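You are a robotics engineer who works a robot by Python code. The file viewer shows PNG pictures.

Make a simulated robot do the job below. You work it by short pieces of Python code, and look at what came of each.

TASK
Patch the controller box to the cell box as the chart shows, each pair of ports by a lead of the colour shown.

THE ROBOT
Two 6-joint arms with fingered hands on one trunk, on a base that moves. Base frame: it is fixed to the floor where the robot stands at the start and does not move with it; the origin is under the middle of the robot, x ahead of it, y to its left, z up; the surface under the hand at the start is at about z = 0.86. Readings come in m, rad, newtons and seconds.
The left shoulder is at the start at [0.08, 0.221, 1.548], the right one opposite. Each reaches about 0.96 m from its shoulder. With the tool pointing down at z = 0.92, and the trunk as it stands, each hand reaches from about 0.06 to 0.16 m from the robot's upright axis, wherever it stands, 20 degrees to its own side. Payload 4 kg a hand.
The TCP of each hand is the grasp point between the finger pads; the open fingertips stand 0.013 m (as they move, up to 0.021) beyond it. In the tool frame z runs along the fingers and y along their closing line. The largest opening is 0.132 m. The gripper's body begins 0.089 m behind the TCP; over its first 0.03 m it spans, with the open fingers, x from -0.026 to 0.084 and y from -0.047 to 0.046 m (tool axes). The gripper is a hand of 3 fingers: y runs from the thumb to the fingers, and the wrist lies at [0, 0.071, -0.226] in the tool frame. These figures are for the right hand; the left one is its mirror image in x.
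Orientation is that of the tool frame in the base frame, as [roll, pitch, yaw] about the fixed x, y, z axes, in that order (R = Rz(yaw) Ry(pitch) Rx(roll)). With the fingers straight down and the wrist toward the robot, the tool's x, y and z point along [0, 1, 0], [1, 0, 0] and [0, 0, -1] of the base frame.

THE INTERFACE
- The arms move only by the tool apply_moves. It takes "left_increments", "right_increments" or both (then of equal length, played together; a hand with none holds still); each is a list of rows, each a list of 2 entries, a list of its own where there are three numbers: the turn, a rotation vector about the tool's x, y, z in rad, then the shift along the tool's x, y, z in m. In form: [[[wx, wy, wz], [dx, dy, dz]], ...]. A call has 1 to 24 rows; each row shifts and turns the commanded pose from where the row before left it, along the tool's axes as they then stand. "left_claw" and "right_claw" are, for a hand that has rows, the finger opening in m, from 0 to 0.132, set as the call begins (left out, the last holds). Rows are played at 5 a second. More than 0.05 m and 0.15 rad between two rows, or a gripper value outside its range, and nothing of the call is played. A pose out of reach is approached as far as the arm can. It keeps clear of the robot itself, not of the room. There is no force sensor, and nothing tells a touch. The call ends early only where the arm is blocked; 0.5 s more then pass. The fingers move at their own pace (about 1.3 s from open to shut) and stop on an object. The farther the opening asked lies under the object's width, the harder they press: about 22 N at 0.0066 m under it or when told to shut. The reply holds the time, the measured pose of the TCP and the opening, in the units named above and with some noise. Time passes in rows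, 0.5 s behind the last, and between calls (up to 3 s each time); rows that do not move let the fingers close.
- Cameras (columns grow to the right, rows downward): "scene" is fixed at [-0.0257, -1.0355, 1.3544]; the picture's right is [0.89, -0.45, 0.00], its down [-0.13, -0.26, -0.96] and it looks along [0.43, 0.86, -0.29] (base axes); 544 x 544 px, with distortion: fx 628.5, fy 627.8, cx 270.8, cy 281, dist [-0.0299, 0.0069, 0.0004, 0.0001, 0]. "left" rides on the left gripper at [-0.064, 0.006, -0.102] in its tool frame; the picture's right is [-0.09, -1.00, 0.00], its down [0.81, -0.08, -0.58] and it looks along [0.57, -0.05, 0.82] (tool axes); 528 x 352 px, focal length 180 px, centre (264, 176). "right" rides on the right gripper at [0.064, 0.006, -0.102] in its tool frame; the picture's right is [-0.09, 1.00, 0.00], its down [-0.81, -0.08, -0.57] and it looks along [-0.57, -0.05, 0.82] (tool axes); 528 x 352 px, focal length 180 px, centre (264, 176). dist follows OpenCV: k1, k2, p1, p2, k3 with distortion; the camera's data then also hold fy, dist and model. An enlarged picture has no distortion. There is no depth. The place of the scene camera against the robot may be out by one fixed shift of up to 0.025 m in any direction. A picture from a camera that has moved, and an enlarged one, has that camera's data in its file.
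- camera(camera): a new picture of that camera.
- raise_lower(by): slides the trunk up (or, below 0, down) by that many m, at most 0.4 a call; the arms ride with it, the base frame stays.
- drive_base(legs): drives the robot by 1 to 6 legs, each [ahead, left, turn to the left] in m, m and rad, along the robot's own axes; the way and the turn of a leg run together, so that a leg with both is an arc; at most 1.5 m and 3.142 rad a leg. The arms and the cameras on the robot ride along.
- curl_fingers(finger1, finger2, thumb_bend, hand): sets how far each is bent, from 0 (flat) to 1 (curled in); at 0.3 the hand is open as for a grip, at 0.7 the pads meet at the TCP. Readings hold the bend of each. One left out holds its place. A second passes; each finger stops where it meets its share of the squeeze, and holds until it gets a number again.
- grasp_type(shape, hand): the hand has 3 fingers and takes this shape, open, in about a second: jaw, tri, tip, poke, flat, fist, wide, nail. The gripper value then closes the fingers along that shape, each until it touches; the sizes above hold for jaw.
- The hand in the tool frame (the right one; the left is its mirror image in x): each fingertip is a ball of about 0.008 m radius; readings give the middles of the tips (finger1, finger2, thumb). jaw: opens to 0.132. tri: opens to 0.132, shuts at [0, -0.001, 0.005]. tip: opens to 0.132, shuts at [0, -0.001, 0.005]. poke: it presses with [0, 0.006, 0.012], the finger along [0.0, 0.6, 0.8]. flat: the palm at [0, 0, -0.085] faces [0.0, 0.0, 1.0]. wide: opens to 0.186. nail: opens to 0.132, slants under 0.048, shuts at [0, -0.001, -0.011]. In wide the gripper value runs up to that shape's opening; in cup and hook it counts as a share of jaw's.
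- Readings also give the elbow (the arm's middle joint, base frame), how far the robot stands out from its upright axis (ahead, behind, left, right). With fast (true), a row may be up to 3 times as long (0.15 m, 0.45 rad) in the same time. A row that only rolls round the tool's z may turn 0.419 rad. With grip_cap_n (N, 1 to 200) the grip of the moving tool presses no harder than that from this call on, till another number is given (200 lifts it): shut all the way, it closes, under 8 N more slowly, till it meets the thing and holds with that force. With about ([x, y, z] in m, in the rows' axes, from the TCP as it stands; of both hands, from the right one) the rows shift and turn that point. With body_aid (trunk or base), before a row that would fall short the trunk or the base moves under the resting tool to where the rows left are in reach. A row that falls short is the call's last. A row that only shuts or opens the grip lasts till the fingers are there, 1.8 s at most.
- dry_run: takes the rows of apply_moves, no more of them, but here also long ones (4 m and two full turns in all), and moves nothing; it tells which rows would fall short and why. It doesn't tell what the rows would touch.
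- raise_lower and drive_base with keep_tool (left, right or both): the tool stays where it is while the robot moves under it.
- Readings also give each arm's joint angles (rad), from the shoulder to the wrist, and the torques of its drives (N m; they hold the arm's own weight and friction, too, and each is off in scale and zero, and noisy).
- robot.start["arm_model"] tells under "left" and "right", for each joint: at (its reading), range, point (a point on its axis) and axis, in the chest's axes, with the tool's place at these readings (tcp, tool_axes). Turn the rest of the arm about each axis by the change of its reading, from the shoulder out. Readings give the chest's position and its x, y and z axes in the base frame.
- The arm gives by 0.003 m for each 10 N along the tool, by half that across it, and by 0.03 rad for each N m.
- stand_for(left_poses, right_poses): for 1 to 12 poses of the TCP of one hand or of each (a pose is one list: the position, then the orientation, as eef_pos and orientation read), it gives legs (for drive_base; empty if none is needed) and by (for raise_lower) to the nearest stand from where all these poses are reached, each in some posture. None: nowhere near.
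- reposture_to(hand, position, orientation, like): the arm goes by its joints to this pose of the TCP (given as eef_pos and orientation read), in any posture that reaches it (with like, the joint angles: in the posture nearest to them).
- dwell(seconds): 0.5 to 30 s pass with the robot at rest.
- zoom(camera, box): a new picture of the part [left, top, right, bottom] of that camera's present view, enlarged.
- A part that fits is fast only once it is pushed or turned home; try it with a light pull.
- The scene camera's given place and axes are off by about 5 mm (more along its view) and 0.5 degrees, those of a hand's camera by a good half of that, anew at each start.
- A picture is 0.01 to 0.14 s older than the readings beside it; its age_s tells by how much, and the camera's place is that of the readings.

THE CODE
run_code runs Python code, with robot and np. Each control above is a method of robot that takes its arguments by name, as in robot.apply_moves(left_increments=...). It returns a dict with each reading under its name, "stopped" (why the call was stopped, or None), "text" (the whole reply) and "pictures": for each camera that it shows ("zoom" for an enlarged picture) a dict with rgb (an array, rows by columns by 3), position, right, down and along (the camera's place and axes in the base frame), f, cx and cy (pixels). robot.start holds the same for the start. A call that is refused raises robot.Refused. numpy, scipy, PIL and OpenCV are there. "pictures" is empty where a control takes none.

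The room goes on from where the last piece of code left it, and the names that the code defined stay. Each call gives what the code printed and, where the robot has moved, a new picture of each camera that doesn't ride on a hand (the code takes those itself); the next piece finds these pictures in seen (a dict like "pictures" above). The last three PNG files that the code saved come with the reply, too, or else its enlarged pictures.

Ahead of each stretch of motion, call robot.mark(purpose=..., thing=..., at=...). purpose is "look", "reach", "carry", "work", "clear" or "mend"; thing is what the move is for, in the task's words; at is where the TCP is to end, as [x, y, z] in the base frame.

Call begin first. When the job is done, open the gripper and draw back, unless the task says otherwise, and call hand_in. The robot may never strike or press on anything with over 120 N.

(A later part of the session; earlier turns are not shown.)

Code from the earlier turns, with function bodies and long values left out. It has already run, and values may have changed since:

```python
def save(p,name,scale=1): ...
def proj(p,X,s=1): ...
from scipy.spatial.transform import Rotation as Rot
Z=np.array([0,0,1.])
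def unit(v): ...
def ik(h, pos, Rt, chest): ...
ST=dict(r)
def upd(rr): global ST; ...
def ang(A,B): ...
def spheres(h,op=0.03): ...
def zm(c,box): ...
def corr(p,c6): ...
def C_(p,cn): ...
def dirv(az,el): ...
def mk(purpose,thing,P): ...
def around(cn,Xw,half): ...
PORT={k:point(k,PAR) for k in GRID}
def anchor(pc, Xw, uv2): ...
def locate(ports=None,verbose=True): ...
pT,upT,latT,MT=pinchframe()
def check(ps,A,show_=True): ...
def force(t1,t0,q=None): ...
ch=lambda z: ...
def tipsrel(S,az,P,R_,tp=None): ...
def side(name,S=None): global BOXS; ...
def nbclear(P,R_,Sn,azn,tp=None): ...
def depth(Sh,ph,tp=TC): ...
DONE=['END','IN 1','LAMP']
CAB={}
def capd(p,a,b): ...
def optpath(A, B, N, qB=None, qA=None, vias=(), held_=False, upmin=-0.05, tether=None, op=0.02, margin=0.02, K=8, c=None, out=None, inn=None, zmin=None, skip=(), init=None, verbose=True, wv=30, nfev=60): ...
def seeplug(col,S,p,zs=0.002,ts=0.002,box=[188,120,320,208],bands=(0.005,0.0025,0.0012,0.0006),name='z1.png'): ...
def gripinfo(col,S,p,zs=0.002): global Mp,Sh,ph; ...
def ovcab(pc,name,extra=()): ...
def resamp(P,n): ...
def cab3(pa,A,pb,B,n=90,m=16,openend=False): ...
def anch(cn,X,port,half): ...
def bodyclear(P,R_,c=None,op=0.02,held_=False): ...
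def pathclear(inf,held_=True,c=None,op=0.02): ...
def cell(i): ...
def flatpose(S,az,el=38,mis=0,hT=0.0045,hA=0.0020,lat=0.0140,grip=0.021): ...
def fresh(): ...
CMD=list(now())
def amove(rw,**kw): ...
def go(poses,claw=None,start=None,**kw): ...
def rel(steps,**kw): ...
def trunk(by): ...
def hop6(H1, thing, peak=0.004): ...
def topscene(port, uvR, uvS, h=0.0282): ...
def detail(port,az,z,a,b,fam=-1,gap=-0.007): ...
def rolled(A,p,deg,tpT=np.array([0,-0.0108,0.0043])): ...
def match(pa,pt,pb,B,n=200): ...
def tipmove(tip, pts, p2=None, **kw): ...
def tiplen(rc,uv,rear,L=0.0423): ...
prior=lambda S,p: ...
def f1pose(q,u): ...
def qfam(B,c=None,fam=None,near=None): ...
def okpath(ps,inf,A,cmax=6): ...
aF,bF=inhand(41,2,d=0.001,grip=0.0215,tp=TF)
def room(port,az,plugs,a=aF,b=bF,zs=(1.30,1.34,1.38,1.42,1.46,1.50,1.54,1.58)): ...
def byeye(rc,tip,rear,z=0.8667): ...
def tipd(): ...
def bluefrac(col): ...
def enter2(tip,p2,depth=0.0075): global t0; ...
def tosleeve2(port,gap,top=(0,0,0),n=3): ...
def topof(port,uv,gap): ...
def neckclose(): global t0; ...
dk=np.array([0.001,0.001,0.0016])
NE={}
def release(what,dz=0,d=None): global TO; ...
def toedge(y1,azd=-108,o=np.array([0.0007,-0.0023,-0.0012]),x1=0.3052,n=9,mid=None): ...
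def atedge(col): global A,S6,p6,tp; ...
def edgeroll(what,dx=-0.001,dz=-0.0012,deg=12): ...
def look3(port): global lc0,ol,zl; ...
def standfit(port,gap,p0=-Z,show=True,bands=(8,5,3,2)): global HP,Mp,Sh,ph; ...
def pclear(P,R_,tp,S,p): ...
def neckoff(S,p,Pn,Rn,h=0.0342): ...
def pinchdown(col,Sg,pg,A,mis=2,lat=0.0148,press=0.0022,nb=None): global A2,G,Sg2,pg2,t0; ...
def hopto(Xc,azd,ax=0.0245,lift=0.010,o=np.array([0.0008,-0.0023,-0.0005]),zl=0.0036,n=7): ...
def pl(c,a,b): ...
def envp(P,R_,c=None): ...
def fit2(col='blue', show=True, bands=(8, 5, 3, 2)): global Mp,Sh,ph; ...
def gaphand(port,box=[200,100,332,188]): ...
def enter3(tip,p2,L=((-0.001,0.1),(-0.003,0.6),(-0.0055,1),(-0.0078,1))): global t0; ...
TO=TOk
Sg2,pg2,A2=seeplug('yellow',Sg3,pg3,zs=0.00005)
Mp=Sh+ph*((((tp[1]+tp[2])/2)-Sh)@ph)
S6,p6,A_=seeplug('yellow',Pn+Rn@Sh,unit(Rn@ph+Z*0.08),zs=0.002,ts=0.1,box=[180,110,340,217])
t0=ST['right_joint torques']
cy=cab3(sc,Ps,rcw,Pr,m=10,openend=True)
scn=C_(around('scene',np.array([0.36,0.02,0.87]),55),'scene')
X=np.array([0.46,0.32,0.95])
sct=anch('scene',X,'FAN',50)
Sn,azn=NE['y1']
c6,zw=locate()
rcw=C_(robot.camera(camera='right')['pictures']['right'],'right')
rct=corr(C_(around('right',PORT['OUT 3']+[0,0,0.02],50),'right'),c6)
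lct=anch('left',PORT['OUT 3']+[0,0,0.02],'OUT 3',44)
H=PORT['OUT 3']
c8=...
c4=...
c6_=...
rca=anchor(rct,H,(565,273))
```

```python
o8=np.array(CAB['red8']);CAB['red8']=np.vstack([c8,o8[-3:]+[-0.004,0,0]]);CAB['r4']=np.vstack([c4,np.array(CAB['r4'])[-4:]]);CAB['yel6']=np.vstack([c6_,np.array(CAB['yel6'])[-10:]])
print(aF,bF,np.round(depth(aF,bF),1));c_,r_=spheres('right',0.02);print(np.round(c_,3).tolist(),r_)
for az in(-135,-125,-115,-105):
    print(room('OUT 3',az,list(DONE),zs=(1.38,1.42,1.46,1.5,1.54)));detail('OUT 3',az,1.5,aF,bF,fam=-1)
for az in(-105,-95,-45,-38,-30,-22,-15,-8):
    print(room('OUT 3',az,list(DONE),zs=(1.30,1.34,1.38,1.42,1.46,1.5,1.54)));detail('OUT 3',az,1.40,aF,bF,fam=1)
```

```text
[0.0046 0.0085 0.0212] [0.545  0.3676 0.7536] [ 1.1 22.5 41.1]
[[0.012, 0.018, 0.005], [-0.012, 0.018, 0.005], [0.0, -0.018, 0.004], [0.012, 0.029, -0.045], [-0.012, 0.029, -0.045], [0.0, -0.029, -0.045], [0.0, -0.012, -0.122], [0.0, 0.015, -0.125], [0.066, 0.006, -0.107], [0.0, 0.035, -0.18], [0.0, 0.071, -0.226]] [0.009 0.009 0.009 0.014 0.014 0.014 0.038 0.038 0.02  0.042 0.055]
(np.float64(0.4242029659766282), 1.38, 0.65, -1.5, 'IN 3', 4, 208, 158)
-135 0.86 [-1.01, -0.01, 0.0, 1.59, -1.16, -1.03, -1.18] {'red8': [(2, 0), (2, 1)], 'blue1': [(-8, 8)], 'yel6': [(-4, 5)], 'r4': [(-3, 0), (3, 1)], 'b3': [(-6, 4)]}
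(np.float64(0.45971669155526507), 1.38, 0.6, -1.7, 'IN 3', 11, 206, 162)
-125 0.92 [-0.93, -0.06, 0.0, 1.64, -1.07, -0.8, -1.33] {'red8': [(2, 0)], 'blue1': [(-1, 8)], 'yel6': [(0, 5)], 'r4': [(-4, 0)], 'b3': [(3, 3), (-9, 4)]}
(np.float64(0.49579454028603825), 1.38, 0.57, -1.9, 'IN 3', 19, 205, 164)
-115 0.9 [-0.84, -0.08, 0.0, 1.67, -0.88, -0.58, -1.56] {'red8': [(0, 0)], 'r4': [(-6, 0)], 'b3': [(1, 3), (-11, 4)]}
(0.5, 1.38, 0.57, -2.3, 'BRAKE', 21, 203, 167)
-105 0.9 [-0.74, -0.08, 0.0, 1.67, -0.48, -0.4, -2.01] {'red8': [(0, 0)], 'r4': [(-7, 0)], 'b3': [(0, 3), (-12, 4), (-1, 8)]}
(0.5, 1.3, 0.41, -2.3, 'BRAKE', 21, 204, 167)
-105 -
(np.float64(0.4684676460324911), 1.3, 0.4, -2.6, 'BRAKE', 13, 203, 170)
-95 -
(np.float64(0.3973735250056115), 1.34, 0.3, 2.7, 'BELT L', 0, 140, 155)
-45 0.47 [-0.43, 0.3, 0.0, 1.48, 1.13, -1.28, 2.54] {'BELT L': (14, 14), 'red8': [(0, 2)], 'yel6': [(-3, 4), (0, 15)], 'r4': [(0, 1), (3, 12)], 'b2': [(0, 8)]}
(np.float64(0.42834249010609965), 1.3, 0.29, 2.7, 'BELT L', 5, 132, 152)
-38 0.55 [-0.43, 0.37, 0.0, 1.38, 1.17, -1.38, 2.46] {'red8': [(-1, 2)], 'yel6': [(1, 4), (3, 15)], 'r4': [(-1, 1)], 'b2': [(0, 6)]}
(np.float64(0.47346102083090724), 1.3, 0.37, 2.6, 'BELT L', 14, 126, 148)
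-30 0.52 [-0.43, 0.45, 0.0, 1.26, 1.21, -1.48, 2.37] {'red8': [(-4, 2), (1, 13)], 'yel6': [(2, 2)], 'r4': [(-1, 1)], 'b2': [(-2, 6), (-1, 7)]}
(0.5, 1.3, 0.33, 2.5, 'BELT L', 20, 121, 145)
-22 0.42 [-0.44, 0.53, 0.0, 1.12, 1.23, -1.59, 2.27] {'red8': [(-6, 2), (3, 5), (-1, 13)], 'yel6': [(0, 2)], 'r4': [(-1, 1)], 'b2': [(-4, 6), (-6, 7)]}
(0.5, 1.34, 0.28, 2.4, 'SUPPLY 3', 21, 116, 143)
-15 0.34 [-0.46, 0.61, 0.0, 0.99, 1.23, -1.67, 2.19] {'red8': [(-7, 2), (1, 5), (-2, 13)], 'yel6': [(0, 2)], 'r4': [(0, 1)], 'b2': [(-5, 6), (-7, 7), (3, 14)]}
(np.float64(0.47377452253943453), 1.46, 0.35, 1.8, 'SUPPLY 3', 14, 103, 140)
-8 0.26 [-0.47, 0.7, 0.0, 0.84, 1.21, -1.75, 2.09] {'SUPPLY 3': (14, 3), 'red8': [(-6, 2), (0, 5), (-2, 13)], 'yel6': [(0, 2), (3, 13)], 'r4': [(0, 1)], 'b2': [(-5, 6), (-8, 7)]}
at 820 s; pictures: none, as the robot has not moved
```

```python
def handpts(tp):
    tp=np.array(tp);out=[];nm=[]
    for i,x in enumerate((0.012,-0.012)):
        k=(0.021-tp[i][1]);ch_=np.array([tp[i],[x,0.038-k*0.85,-0.008],[x,0.045-k*0.65,-0.026],[x,0.047-k*0.45,-0.046],[x,0.038,-0.088]]);rr=[0.0084,0.0092,0.009,0.011,0.011]
        for j in range(4):
            for s in np.linspace(0,1,4 if j<3 else 6,endpoint=False): out.append(np.r_[ch_[j]*(1-s)+ch_[j+1]*s,rr[j]*(1-s)+rr[j+1]*s]);nm.append('f%d.%d'%(i+1,j))
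    t=tp[2];ch_=np.array([t,t+[0,-0.0158,-0.0145],t+[0,-0.034,-0.043],[0,-0.035,-0.09]]);rr=[0.009,0.0095,0.012,0.012]
    for j in range(3):
        for s in np.linspace(0,1,4+2*j,endpoint=False): out.append(np.r_[ch_[j]*(1-s)+ch_[j+1]*s,rr[j]*(1-s)+rr[j+1]*s]);nm.append('t.%d'%j)
    for c,r_,n_ in[((0,-0.012,-0.122),0.036,'palm'),((0,0.015,-0.125),0.036,'palm'),((0.066,0.006,-0.107),0.017,'cam'),((0.045,0.006,-0.12),0.012,'cam'),((0,0.035,-0.18),0.042,'wrist')]: out.append(np.r_[c,r_]);nm.append(n_)
    out=np.array(out);return out[:,:3],out[:,3],nm
def cabd(X,c): c=np.array(c);return np.min([capd(X,c[i],c[i+1]) for i in range(len(c)-1)],0)-0.002
def touch(P,R_,tp,lim=0.003,plim=0.012):
    L,Lr,nm=handpts(tp);X=P+L@R_.T;o={}
    for k,c in CAB.items():
        d=cabd(X,c)-Lr
        if d.min()<lim: o[k]={nm[i]:int(round(d[[j for j in range(len(nm)) if nm[j]==nm[i]]].min()*1e3)) for i in np.where(d<lim)[0]}
    for k in DONE:
        d=capd(X,PORT[k],PORT[k]+[0,0,0.032])-0.006-Lr
        if d.min()<plim: o[k]=(nm[d.argmin()],int(d.min()*1e3))
    return o
tp=np.array(ST['right_fingertips']);L,Lr,nm=handpts(tp);H=PORT['OUT 3'];R0=CMD[1];q0=np.array(ST['right_joint angles']);res=[]
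cs={k:resamp(np.array(c),120) for k,c in CAB.items()};from scipy.spatial import cKDTree
T_all=cKDTree(np.vstack(list(cs.values())));T_oth=cKDTree(np.vstack([cs[k] for k in cs if k not in('red8','r4','yel6')]));T_pl=cKDTree(np.vstack([PORT[k]+np.outer(np.linspace(0,0.032,9),Z) for k in DONE]))
rng=np.random.default_rng(0);Rs=Rot.random(30000,random_state=1).as_matrix();Rs=Rs[Rs[:,2,2]<-0.6]
for R_ in Rs:
    zt=(tp@R_.T)[:,2];i=int(zt.argmin());W=(L-tp[i])@R_.T
    if (W[:,2]-Lr).min()<-0.0092: continue
    s0=H+[0.012,0,0.0115];s1=H+[-0.018,-0.005,0.0105];up=-R_[:,2]*0.5+Z*0.5
    c0=min((T_all.query(W+s0+up*h)[0]-0.002-Lr).min() for h in(0,0.015,0.03,0.05,0.07))
    c1=min((T_oth.query(W+s)[0]-0.002-Lr).min() for s in((s0+s1)/2,s1));c2=min((T_pl.query(W+s)[0]-0.006-Lr).min() for s in(s0,(s0+s1)/2,s1))
    res.append((min(c0,0.003)+0.3*min(c1,0)+min(c2-0.008,0),c0,c1,c2,i,R_,ang(R0,R_)))
res.sort(key=lambda r:-r[0]+0.002*r[6]);k=0
for r in res[:150]:
    P=H+[0.012,0,0.0115]-r[5]@tp[r[4]];s=[(z,round(float(x[1]),2),np.round(x[0],2).tolist()) for z in(1.54,1.46) for x in ik('right',P,r[5],ch(z)) if x[0][5]<0 and x[1]>0.1]
    if s and k<12: k+=1;print(np.round(np.array(r[1:4])*1e3,1),r[4],'z',np.round(r[5][:,2],2),'y',np.round(r[5][:,1],2),int(np.degrees(r[6])),s[0])
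```

```text
[ 0.2  6.5 13.3] 1 z [ 0.06  0.34 -0.94] y [ 0.83 -0.54 -0.15] 71 (1.54, 0.43, [-0.59, 0.39, 0.0, 1.1, 0.9, -1.58, 1.04])
[0.5 1.  7.8] 1 z [ 0.07  0.46 -0.88] y [ 0.87 -0.46 -0.17] 76 (1.54, 0.41, [-0.56, 0.35, 0.0, 1.12, 0.97, -1.6, 0.88])
[-0.2  1.5 16.5] 1 z [ 0.21  0.43 -0.88] y [ 0.74 -0.66 -0.15] 71 (1.54, 0.63, [-0.59, 0.25, 0.0, 1.27, 0.96, -1.38, 1.05])
[-0.3  2.6 10.3] 1 z [-0.19  0.31 -0.93] y [ 0.9  -0.33 -0.29] 73 (1.54, 0.23, [-0.56, 0.65, 0.0, 0.64, 0.91, -1.78, 0.82])
[-0.7  6.6 11. ] 1 z [-0.12  0.26 -0.96] y [ 0.8  -0.55 -0.25] 62 (1.54, 0.36, [-0.58, 0.55, 0.0, 0.83, 0.93, -1.65, 1.1])
[-0.6  6.6  8. ] 1 z [-0.25  0.29 -0.92] y [ 0.87 -0.35 -0.35] 70 (1.54, 0.27, [-0.56, 0.78, 0.0, 0.37, 0.92, -1.74, 0.78])
[-0.6  2.8 10.6] 1 z [-0.17  0.38 -0.91] y [ 0.88 -0.36 -0.32] 72 (1.54, 0.25, [-0.54, 0.59, 0.0, 0.72, 0.97, -1.76, 0.83])
[-0.7  4.2 13.4] 1 z [ 0.13  0.51 -0.85] y [ 0.79 -0.57 -0.22] 72 (1.54, 0.53, [-0.55, 0.28, 0.0, 1.2, 1.04, -1.47, 0.93])
[-0.7  0.3 11.1] 1 z [-0.09  0.46 -0.89] y [ 0.87 -0.39 -0.29] 73 (1.54, 0.29, [-0.53, 0.48, 0.0, 0.89, 1.01, -1.72, 0.83])
[-1.1  6.2 13.4] 1 z [ 0.13  0.32 -0.94] y [ 0.69 -0.71 -0.15] 64 (1.54, 0.59, [-0.61, 0.32, 0.0, 1.2, 0.9, -1.41, 1.22])
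[-0.6 -0.5 10.1] 1 z [-0.1   0.44 -0.89] y [ 0.88 -0.37 -0.28] 74 (1.54, 0.28, [-0.53, 0.49, 0.0, 0.88, 0.99, -1.73, 0.82])
[-1.2  6.6 15.4] 1 z [ 0.02  0.32 -0.95] y [ 0.74 -0.64 -0.2 ] 62 (1.54, 0.48, [-0.59, 0.41, 0.0, 1.07, 0.94, -1.53, 1.17])
at 820 s; pictures: none, as the robot has not moved
```

```python
Sn,azn=NE['y1'];G=flatpose(Sn,azn,41,0,hT=0.0036,hA=0.0022,lat=0.0145,grip=0.0222);A=tuple(CMD);B=(G[0]+[0,-0.001,0.020],G[1]);print(bodyclear(*G),bodyclear(*B),touch(*G,TO,0.01));qB=qfam(B,fam=-1);print(qB,ST['right_joint angles'])
ps,inf=optpath(A,B,22,wlim=0.3,qlim=0.35,qB=qB,inn=(-Z,0.03),margin=0.05);print(np.round([p+R_@MT for p,R_ in ps][::2],3).tolist());pathclear(inf,False);print(np.round(inf['Q'][::4],2));ok=okpath(ps,inf,A,10)
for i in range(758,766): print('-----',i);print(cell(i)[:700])
```

```text
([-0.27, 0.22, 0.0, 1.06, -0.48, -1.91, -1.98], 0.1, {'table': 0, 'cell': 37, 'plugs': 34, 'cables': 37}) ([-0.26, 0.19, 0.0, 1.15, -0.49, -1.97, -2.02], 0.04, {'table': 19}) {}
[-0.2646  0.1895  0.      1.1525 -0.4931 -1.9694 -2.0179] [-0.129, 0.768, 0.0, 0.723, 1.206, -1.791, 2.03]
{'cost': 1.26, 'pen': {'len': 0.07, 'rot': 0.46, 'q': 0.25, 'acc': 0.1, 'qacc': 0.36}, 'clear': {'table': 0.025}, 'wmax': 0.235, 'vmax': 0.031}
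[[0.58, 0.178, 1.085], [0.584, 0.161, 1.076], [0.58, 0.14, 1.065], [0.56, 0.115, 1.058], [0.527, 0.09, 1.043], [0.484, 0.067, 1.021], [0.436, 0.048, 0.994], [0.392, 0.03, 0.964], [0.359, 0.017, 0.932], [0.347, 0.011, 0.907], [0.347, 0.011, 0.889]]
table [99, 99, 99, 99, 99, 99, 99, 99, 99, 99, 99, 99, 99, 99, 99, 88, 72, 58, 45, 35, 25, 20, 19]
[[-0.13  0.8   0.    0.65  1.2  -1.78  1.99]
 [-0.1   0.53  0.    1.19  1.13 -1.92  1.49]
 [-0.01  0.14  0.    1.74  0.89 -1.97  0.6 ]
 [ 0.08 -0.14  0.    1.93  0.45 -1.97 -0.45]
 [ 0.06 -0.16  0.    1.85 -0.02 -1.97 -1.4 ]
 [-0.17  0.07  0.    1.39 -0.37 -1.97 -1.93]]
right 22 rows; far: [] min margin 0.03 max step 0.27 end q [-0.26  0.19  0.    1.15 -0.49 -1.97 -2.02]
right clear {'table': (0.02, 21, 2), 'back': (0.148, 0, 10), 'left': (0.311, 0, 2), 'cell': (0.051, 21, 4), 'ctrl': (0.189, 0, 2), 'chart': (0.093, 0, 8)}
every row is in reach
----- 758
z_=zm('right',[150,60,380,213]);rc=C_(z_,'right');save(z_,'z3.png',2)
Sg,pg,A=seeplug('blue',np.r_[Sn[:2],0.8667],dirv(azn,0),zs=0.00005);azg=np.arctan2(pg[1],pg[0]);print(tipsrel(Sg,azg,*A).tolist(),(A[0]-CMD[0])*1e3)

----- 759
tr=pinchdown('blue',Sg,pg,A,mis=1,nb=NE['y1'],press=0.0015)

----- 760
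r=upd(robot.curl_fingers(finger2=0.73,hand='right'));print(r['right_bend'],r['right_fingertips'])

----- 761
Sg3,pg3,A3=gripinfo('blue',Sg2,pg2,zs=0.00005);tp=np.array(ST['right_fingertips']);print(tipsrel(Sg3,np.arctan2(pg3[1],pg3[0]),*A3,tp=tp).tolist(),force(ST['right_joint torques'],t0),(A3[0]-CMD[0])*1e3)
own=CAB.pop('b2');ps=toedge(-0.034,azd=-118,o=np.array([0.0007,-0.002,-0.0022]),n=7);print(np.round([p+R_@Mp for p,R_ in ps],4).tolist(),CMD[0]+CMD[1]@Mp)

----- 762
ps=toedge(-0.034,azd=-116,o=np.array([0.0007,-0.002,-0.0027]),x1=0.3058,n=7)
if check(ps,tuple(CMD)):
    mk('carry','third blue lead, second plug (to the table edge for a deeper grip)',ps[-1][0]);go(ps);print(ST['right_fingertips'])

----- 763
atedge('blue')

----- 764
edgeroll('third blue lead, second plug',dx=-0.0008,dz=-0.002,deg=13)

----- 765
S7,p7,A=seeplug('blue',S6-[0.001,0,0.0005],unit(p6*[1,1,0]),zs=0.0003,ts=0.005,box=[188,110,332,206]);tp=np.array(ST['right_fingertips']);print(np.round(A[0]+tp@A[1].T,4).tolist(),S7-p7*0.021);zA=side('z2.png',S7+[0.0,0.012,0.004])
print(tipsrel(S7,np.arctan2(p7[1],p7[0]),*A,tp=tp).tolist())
at 820 s; pictures: scene
```

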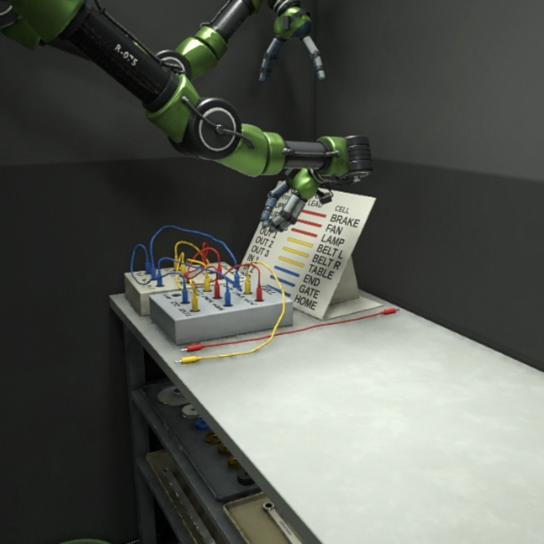

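```python
G1=flatpose(Sn,azn+np.radians(3),46,0,hT=0.0036,hA=0.0022,lat=0.0145,grip=0.0222);B=(G1[0]+[0,-0.001,0.018],G1[1]);print(bodyclear(*B));qB=qfam(B,fam=-1)
ps,inf=optpath(A,B,21,wlim=0.3,qlim=0.35,qB=qB,inn=(-Z,0.03),margin=0.05);pathclear(inf,False)
if okpath(ps,inf,A,10):
    mk('reach','third yellow lead, second plug',G[0]);go(ps,fast=True,grip_cap_n=15);print(ST['right_joint angles'],ST['right_fingertips'])
```

```text
([-0.3, 0.13, 0.0, 1.26, -0.53, -1.93, -2.01], 0.07, {'table': 17})
{'cost': 1.32, 'pen': {'len': 0.07, 'rot': 0.49, 'q': 0.26, 'acc': 0.1, 'qacc': 0.39}, 'clear': {'table': 0.024}, 'wmax': 0.249, 'vmax': 0.031}
table [99, 99, 99, 99, 99, 99, 99, 99, 99, 99, 99, 99, 99, 99, 87, 71, 56, 43, 33, 24, 19, 18]
right 21 rows; far: [] min margin 0.07 max step 0.27 end q [-0.3   0.13  0.    1.26 -0.53 -1.93 -2.01]
right clear {'table': (0.018, 20, 2), 'back': (0.149, 0, 10), 'left': (0.311, 0, 2), 'cell': (0.047, 20, 4), 'ctrl': (0.189, 0, 2), 'chart': (0.094, 0, 8)}
every row is in reach
t 825.4 err [-1.5 -3.3 -1.9] to CMD [-1.5 -3.3 -1.9] [-0.002 -0.004 -0.001] cz 1.5385
[-0.304, 0.126, 0.0, 1.278, -0.527, -1.939, -2.014] [[0.012, 0.0214, 0.0057], [-0.0125, 0.021, 0.0049], [-0.0002, -0.0108, 0.004]]
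at 825 s; pictures: scene
```

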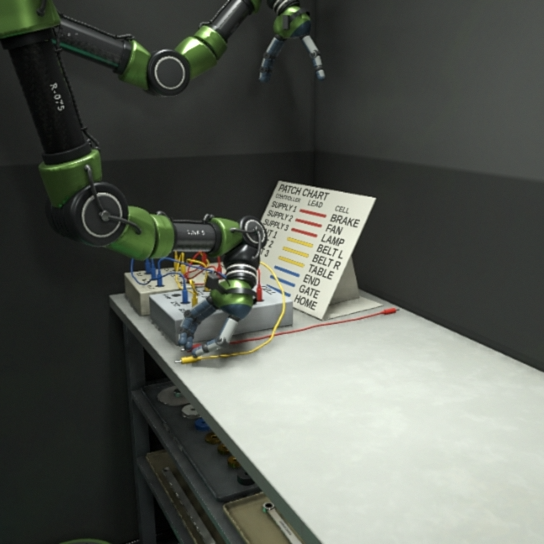

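```python
z_=zm('right',[150,60,380,213]);rc=C_(z_,'right');save(z_,'z3.png',2)
Sg,pg,A=seeplug('yellow',np.r_[Sn[:2],0.8667],dirv(azn,0),zs=0.00005);azg=np.arctan2(pg[1],pg[0]);print(tipsrel(Sg,azg,*A).tolist(),(A[0]-CMD[0])*1e3)
G=flatpose(Sg,azg,41,1,hT=0.0036,hA=0.0022,lat=0.0142,grip=0.0215);print(bodyclear(*G),nbclear(*G,*NE['r0']))
```

```text
S [0.323  0.0179 0.8667] az 173.7 tilt 0.1 misfit [0.132] shift [] bleed [0.6]
[[4.9, -2.9, 36.3], [18.9, -14.6, 20.7], [25.6, 18.6, 20.2]] [-0.0726 -2.6705 -1.3576]
([-0.28, 0.21, 0.0, 1.06, -0.48, -1.91, -1.99], 0.1, {'table': 0, 'cell': 34, 'plugs': 30, 'cables': 37}) [12.5, 50.8]
at 825 s; pictures: z3.png, z1.png
```

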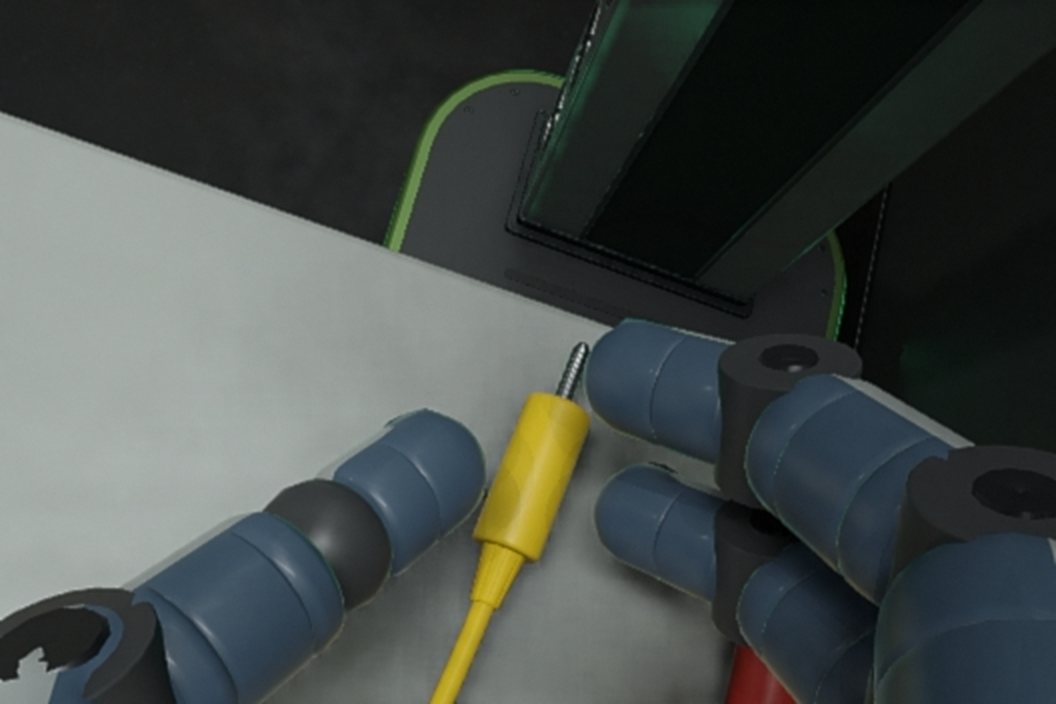

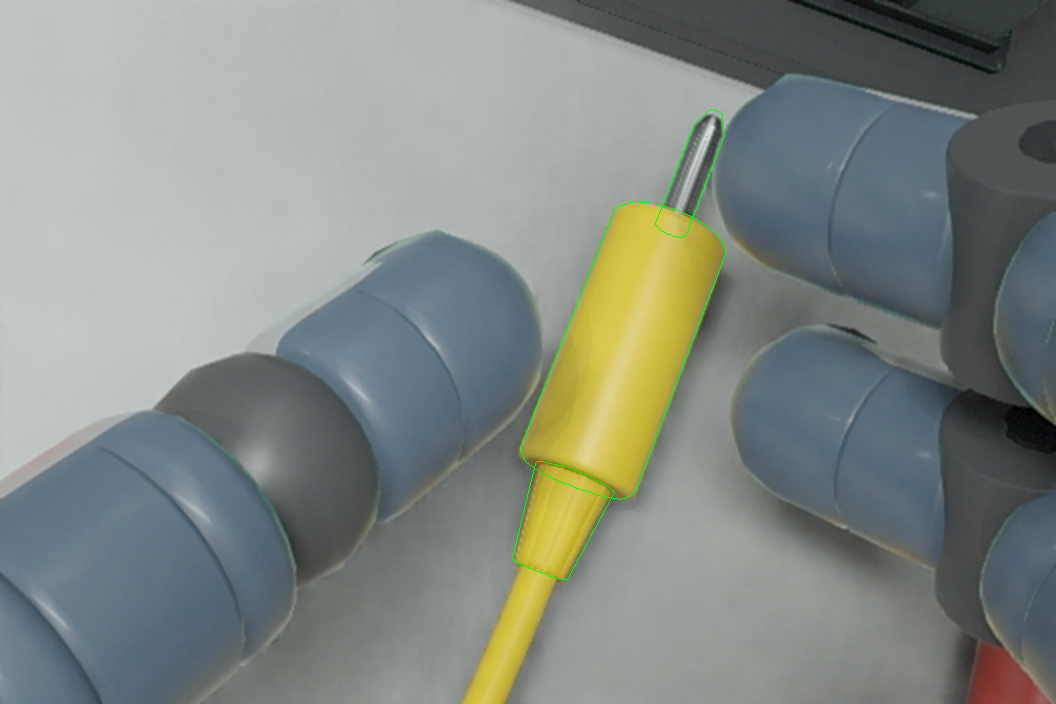

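```python
tr=pinchdown('yellow',Sg,pg,A,mis=1,lat=0.0144,nb=NE['r0'],press=0.0015)
```

```text
neighbour [12.6, 51.0]
t 826.8 err [-2.9 -1.9  2.6] to CMD [-2.8 -4.6  1.3] [-0.001 -0.004 -0.002] cz 1.5386
[ 1.1263  1.6607 -2.5559] [[0.012, 0.0214, 0.0057], [-0.0125, 0.021, 0.0049], [0.0003, -0.0104, 0.0043]]
S [0.3234 0.0173 0.8666] az 173.8 tilt 0.1 misfit [0.118] shift [] bleed [0.1]
[[1.4, -7.5, 19.6], [15.6, -18.6, 3.1], [20.1, 15.0, 2.4]] [-1.3372 -0.7585 -1.6317]
at 827 s; pictures: scene, z1.png
```

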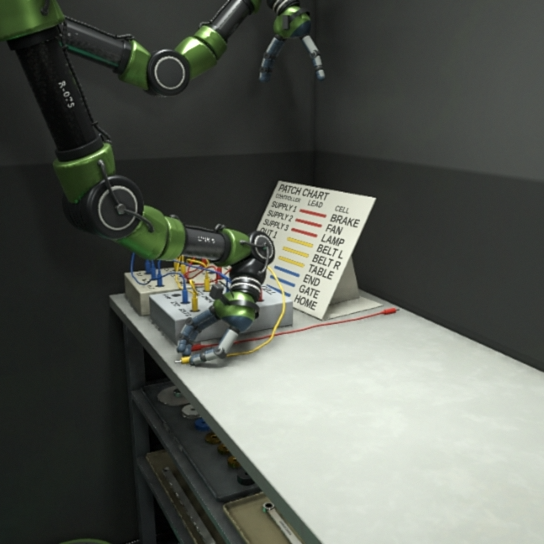

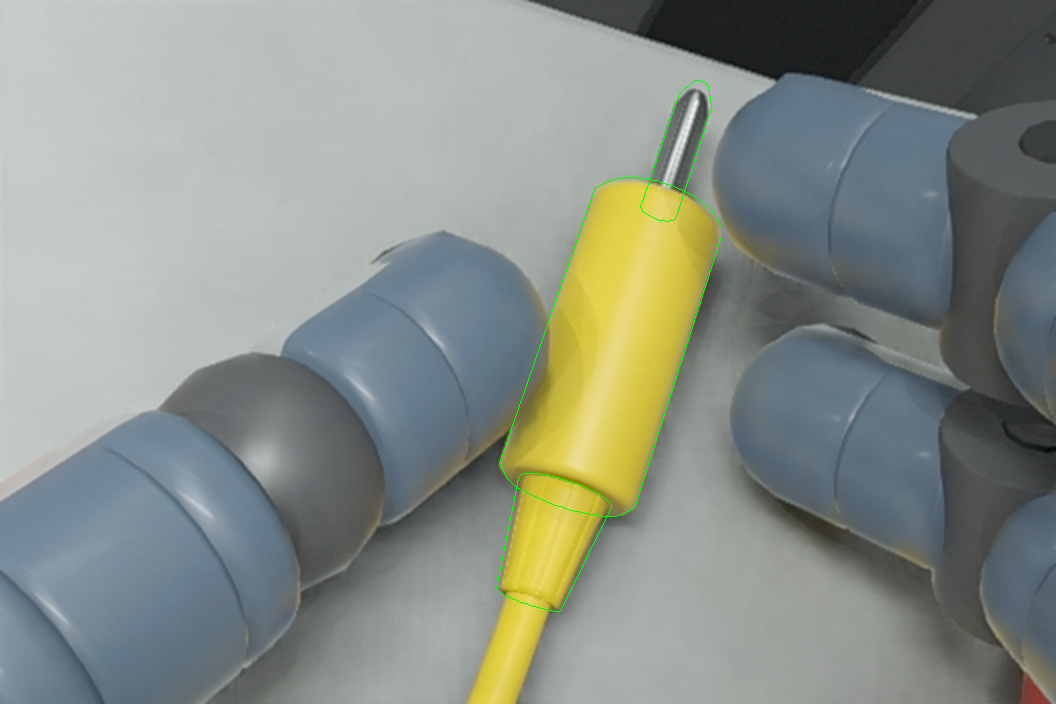

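```python
r=upd(robot.curl_fingers(finger2=0.73,hand='right'));print(r['right_bend'],r['right_fingertips'])
```

```text
[0.62, 0.69, 0.69] [[0.012, 0.0214, 0.0057], [-0.0119, 0.0101, 0.0045], [-0.0002, -0.012, 0.0051]]
at 828 s; pictures: scene
```

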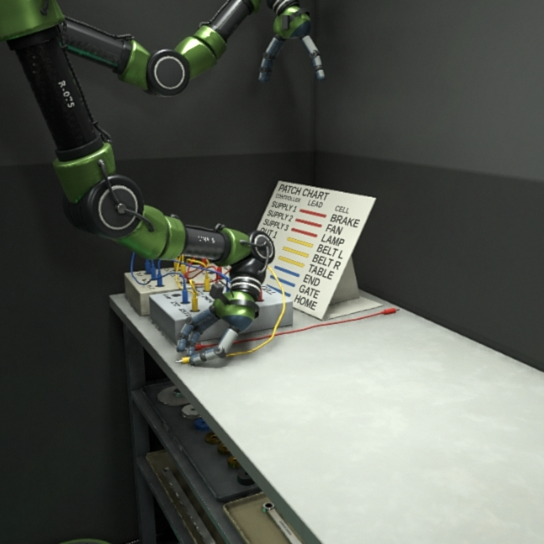

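```python
Sg3,pg3,A3=gripinfo('yellow',Sg2,pg2,zs=0.00005);tp=np.array(ST['right_fingertips']);print(tipsrel(Sg3,np.arctan2(pg3[1],pg3[0]),*A3,tp=tp).tolist(),force(ST['right_joint torques'],t0),(A3[0]-CMD[0])*1e3)
own=CAB.pop('y1');ps=toedge(-0.036,azd=-118,o=np.array([0.0007,-0.002,-0.0027]),x1=0.3058,n=10);print(np.round([p+R_@Mp for p,R_ in ps],4).tolist(),CMD[0]+CMD[1]@Mp);ok=check(ps,tuple(CMD))
```

```text
S [0.3244 0.0164 0.8665] az 169.0 tilt 0.2 misfit [0.112] shift [] bleed [0.1]
tips [[0.012, 0.0214, 0.0057], [-0.0119, 0.0101, 0.0045], [-0.0002, -0.012, 0.0051]] d,grip,angle [ 2.1 19.2 41.7] axial A-T -2.9 tip distance 25.0
[[-0.2, -8.8, 21.0], [17.7, -11.6, 1.7], [20.7, 13.3, 2.4]] [ 1.9359 -0.6668 -7.1306] [-0.9964 -2.9529 -0.1659]
lift 3.9 ([-0.69, -0.22, 0.0, 1.55, -0.8, -1.44, -2.69], 0.32, {'table': 3, 'cell': 22, 'plugs': 38}) ([-0.81, -0.22, 0.0, 1.48, -0.99, -1.48, -2.47], 0.53, {'table': 2, 'cell': 13}) 0.15988159190023254
[[0.3436, 0.0127, 0.8701], [0.342, 0.0085, 0.8716], [0.3394, 0.0034, 0.8716], [0.3356, -0.0024, 0.8716], [0.3308, -0.0086, 0.8716], [0.3253, -0.0148, 0.8716], [0.3196, -0.0208, 0.8716], [0.314, -0.0261, 0.8716], [0.309, -0.0306, 0.8716], [0.3051, -0.034, 0.8709], [0.3051, -0.034, 0.8699]] [0.3442 0.0157 0.8667]
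right 11 rows; far: [] min margin 0.11 max step 0.09 end q [-0.69 -0.22  0.    1.55 -0.8  -1.44 -2.69]
right clear {'table': (0.003, 0, 2), 'back': (0.358, 0, 10), 'left': (0.322, 6, 10), 'cell': (0.023, 10, 6), 'ctrl': (0.151, 6, 10), 'chart': (0.195, 0, 10)}
every row is in reach
at 828 s; pictures: scene, z1.png
```

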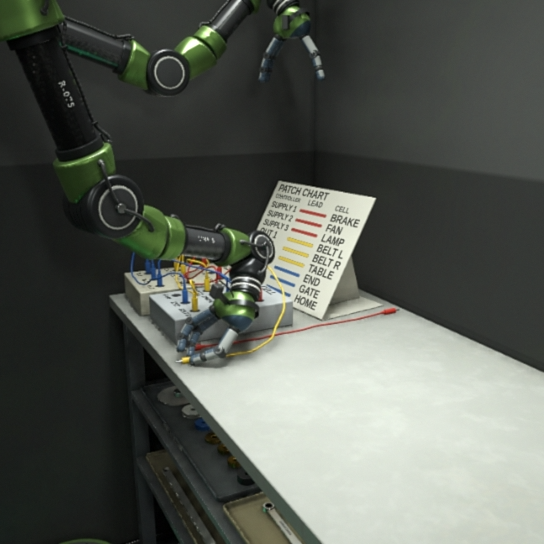

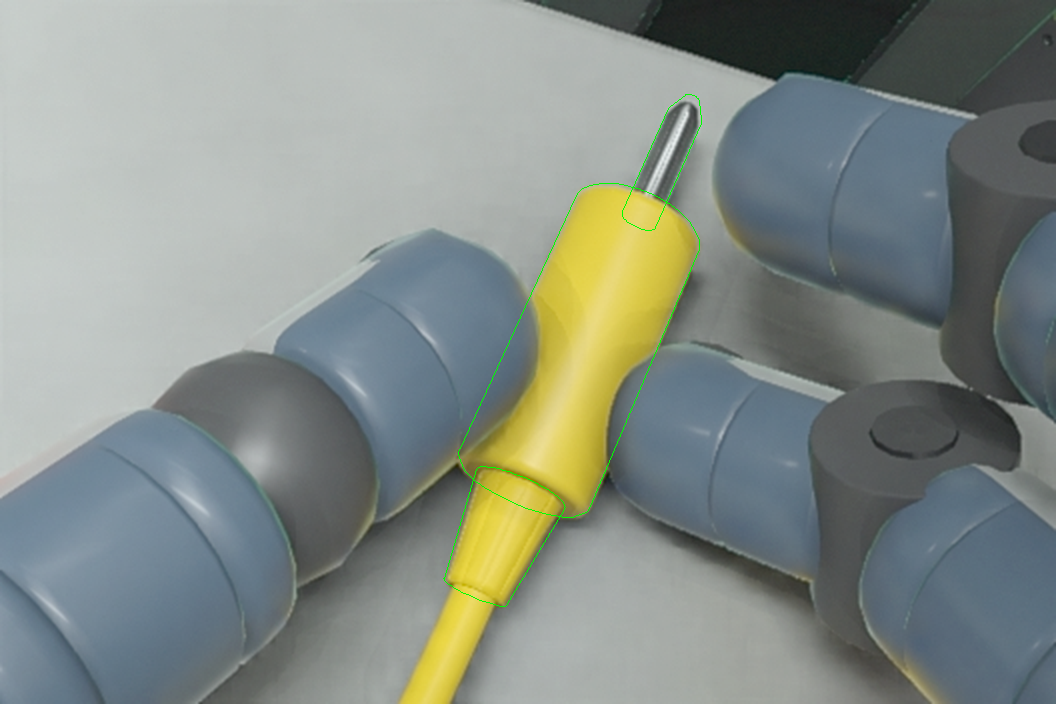

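```python
ps=toedge(-0.048,azd=-121,o=np.array([0.0004,-0.002,-0.0027]),x1=0.3049,n=11)
if check(ps,tuple(CMD)):
    mk('carry','third yellow lead, second plug (to the table edge for a deeper grip)',ps[-1][0]);go(ps);print(ST['right_fingertips'])
```

```text
lift 3.9 ([-0.64, -0.22, 0.0, 1.55, -0.8, -1.44, -2.68], 0.32, {'table': 3, 'cell': 34, 'plugs': 39}) ([-0.76, -0.23, 0.0, 1.48, -0.99, -1.48, -2.47], 0.53, {'table': 2, 'cell': 24}) 0.14002095148445196
right 12 rows; far: [] min margin 0.11 max step 0.08 end q [-0.64 -0.22  0.    1.55 -0.8  -1.44 -2.68]
right clear {'table': (0.003, 0, 2), 'back': (0.357, 0, 10), 'left': (0.333, 7, 10), 'cell': (0.035, 11, 6), 'ctrl': (0.159, 7, 10), 'chart': (0.194, 0, 10)}
every row is in reach
t 831.0 err [-2.1 -2.6  0.7] to CMD [-2.1 -2.6  0.7] [-0.    -0.001  0.   ] cz 1.5393
[[0.012, 0.0214, 0.0057], [-0.0122, 0.0057, 0.0018], [0.0001, -0.0093, 0.0038]]
at 831 s; pictures: scene
```

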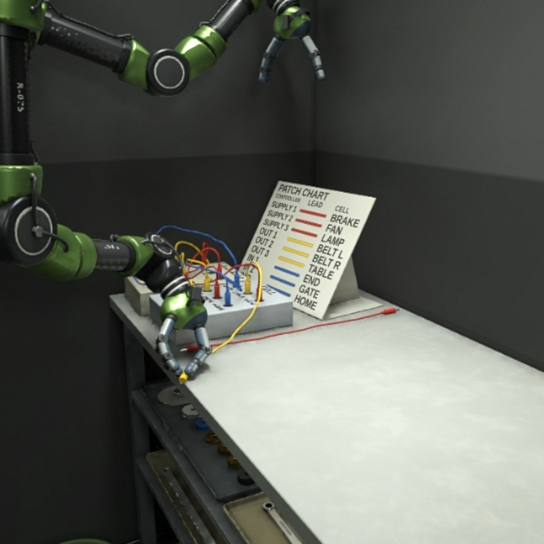

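```python
atedge('yellow');print(tipsrel(S6,np.arctan2(p6[1],p6[0]),*A,tp=tp).tolist());save(around('scene',np.array([0.42,0.05,0.90]),90),'z3.png',2)
```

```text
S [ 0.2968 -0.0654  0.8696] az -120.3 tilt 1.5 misfit [0.154] shift [] bleed [-0.3]
[[0.2868, -0.061, 0.8922], [0.2985, -0.0425, 0.873], [0.3143, -0.0536, 0.8755]] pinch [ 0.3074 -0.0472  0.869 ] [ 0.5454 -6.1653 -9.7842] [-0.2336 -2.9579  1.29  ]
edge x 0.3017171386940185
[[-1.3, -10.7, 22.6], [20.6, -10.1, 3.4], [19.0, 9.2, 5.9]]
at 831 s; pictures: z1.png, z2.png, z3.png
```

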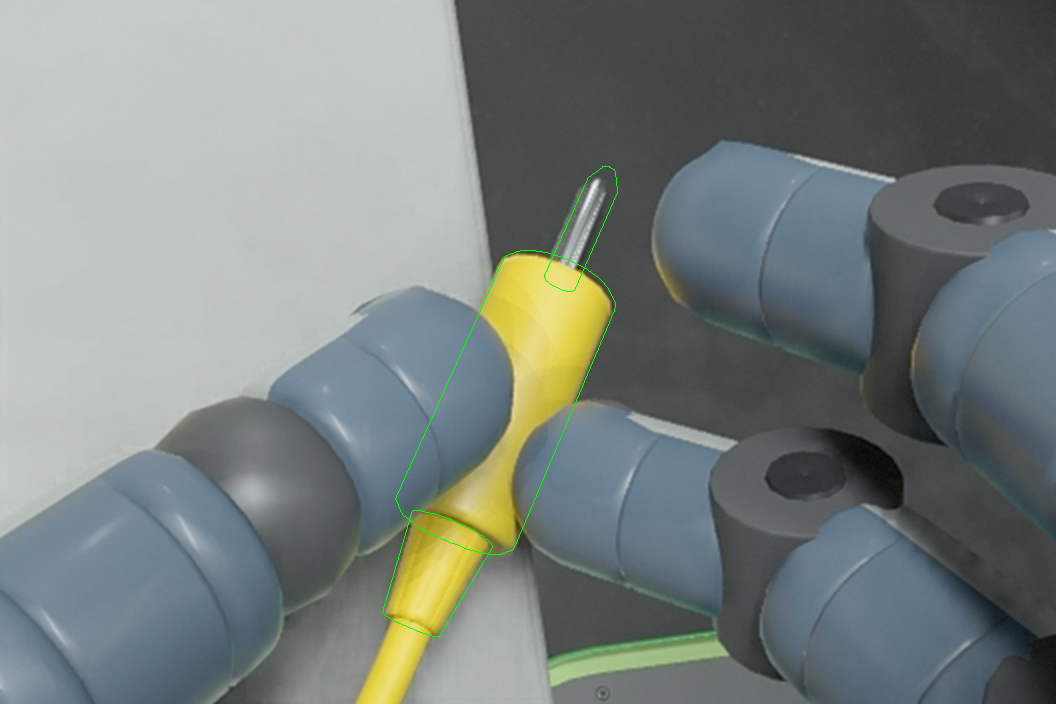

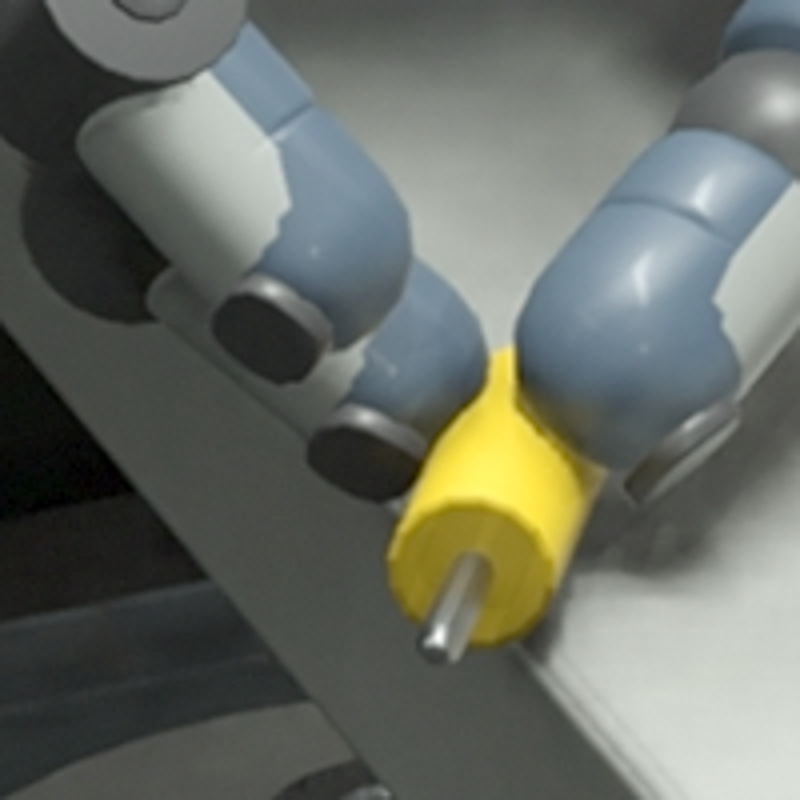

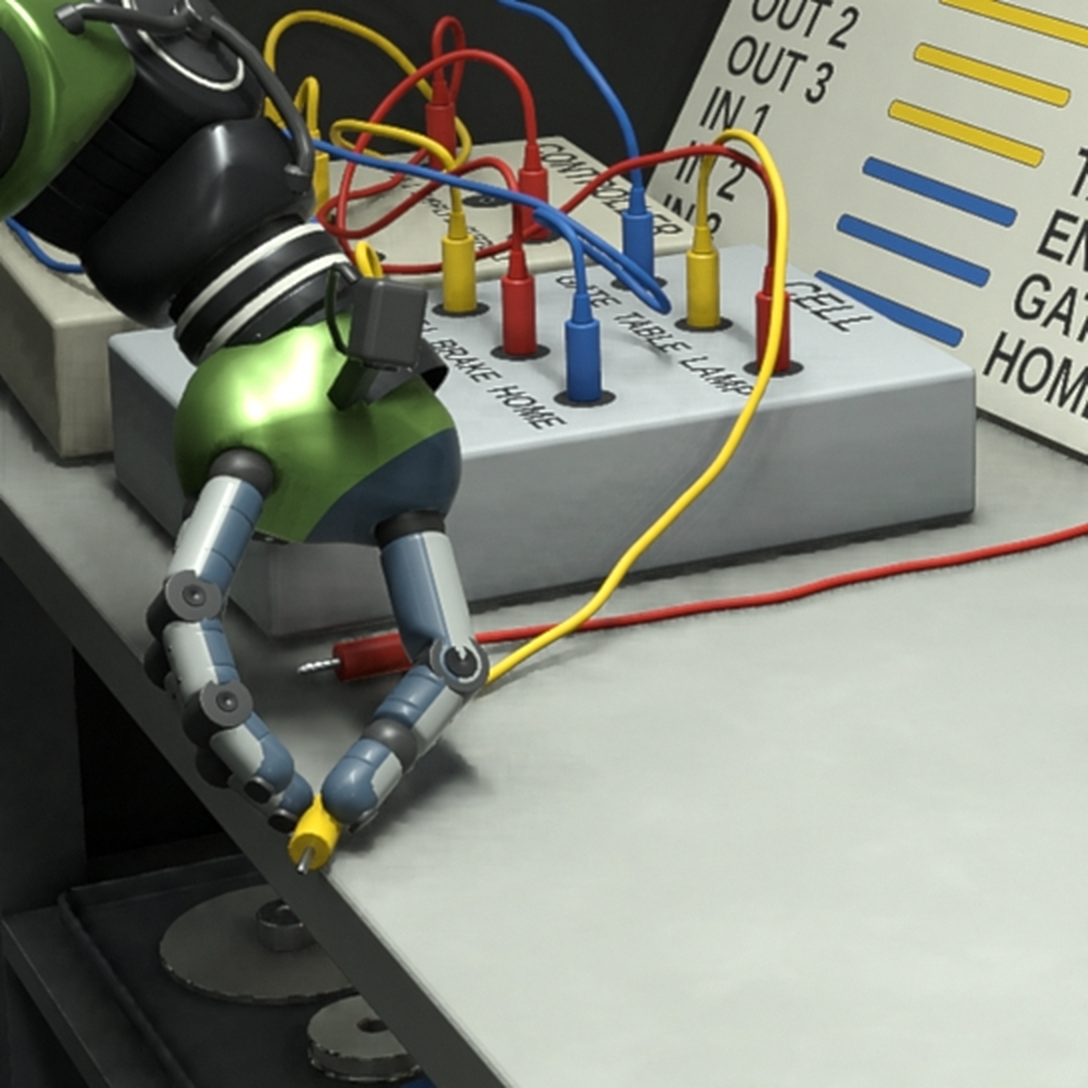

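```python
S6,p6,A=seeplug('yellow',np.r_[S6[:2],0.8667],unit(p6*[1,1,0]),zs=0.00005,ts=0.004,box=[188,110,332,206]);az6=np.arctan2(p6[1],p6[0]);print(tipsrel(S6,az6,*A,tp=tp).tolist(),S6-p6*0.016,S6-p6*0.0225)
Sh,ph=A[1].T@(S6-A[0]),A[1].T@p6;S2,p2,A_,r0=fit2('yellow',bands=(8,5,3,2))
```

```text
S [ 0.296  -0.0662  0.8667] az -120.3 tilt 0.9 misfit [0.178] shift [] bleed [0.7]
[[-0.1, -10.5, 25.5], [21.7, -9.9, 6.3], [20.1, 9.4, 8.8]] [ 0.3041 -0.0524  0.8665] [ 0.3074 -0.0468  0.8664]
[ 0.2957 -0.0671  0.864 ] az -119.9 tilt -1.8 fit 0.34 [  3.8 -11.6] [ 9.6 22.2 39.5] [-1.8  3.7 26. ]
at 831 s; pictures: z1.png, z2.png
```

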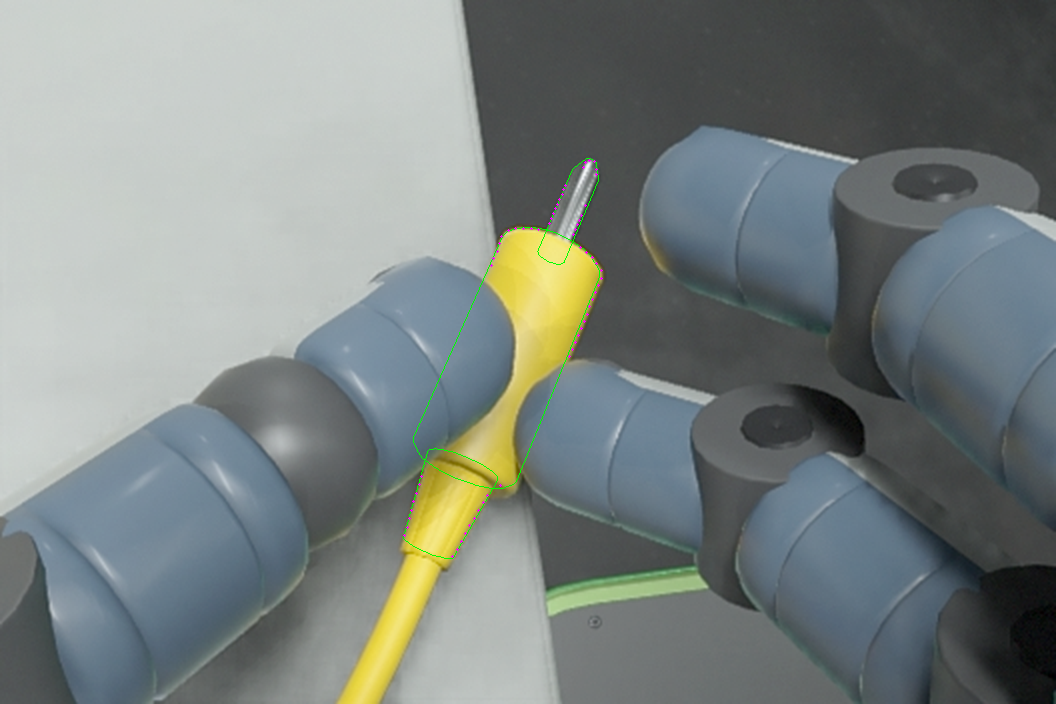

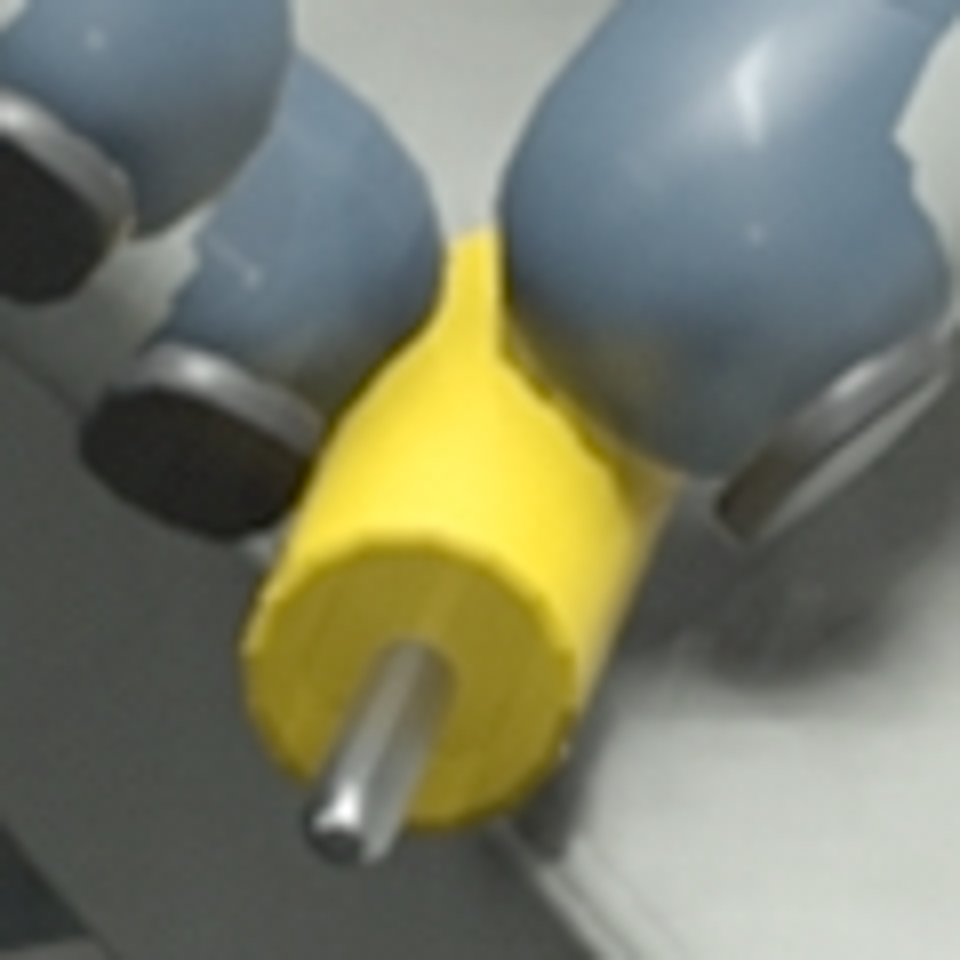

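```python
left_=np.cross(Z,dirv(az6,0));mk('reach','third yellow lead, second plug (deeper grip)',CMD[0]);rel([Z*0.0016+left_*0.0006,Z*0.0016+left_*0.0006])
r=upd(robot.curl_fingers(finger2=0.655,hand='right'));print(r['right_fingertips'],r['right_bend'])
```

```text
t 832.2 None moved [ 0.3976 -1.0318  0.1334] asked [ 1.0363 -0.605   3.2   ] to CMD [-0.9 -3.4 -1.8] [[0.012, 0.0214, 0.0057], [-0.0119, 0.005, 0.0025], [0.0002, -0.0078, 0.0027]] [0.62, 0.72, 0.72]
[[0.012, 0.0214, 0.0057], [-0.0121, 0.0167, 0.0054], [-0.0004, -0.0115, 0.0038]] [0.62, 0.65, 0.69]
at 833 s; pictures: scene, 3490_zoom.png, 3492_zoom.png, 3493_zoom.png
```

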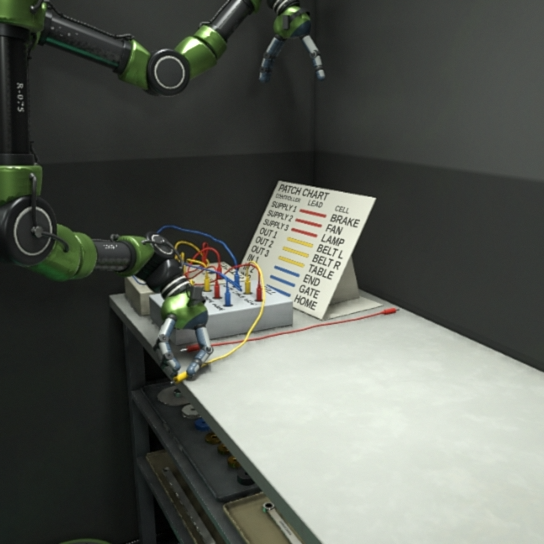

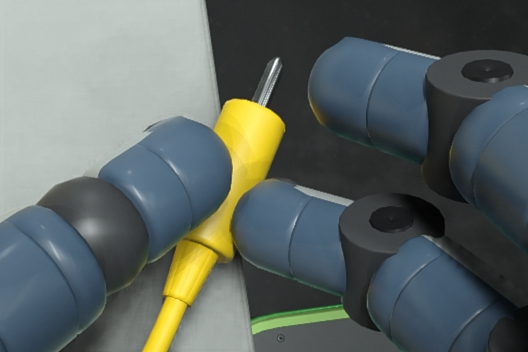

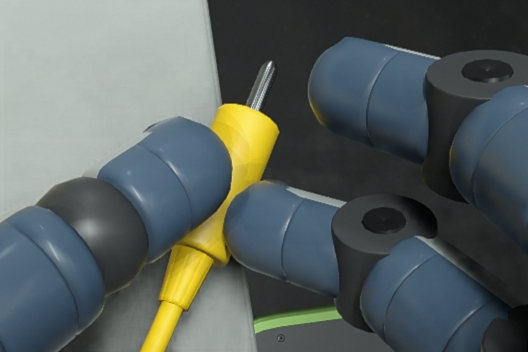

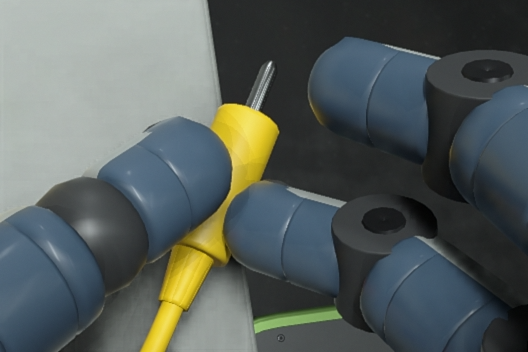

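```python
S7,p7,A=seeplug('yellow',S6,unit(p6*[1,1,0]),zs=0.00005,ts=0.004,box=[188,110,332,206]);az7=np.arctan2(p7[1],p7[0]);tp=np.array(ST['right_fingertips']);print(tipsrel(S7,az7,*A,tp=tp).tolist(),S7-p7*0.016,S7-p7*0.0225,(A[0]-CMD[0])*1e3);zA=side('z2.png',S7+[0.0,0.012,0.004])
```

```text
S [ 0.2876 -0.059   0.8667] az -148.8 tilt -0.1 misfit [0.181] shift [] bleed [1.]
[[-1.4, 3.3, 25.5], [7.6, -10.9, 7.6], [27.7, 12.1, 7.8]] [ 0.3013 -0.0507  0.8667] [ 0.3069 -0.0473  0.8667] [ 0.1041 -3.8992 -1.9108]
at 834 s; pictures: z1.png, z2.png
```

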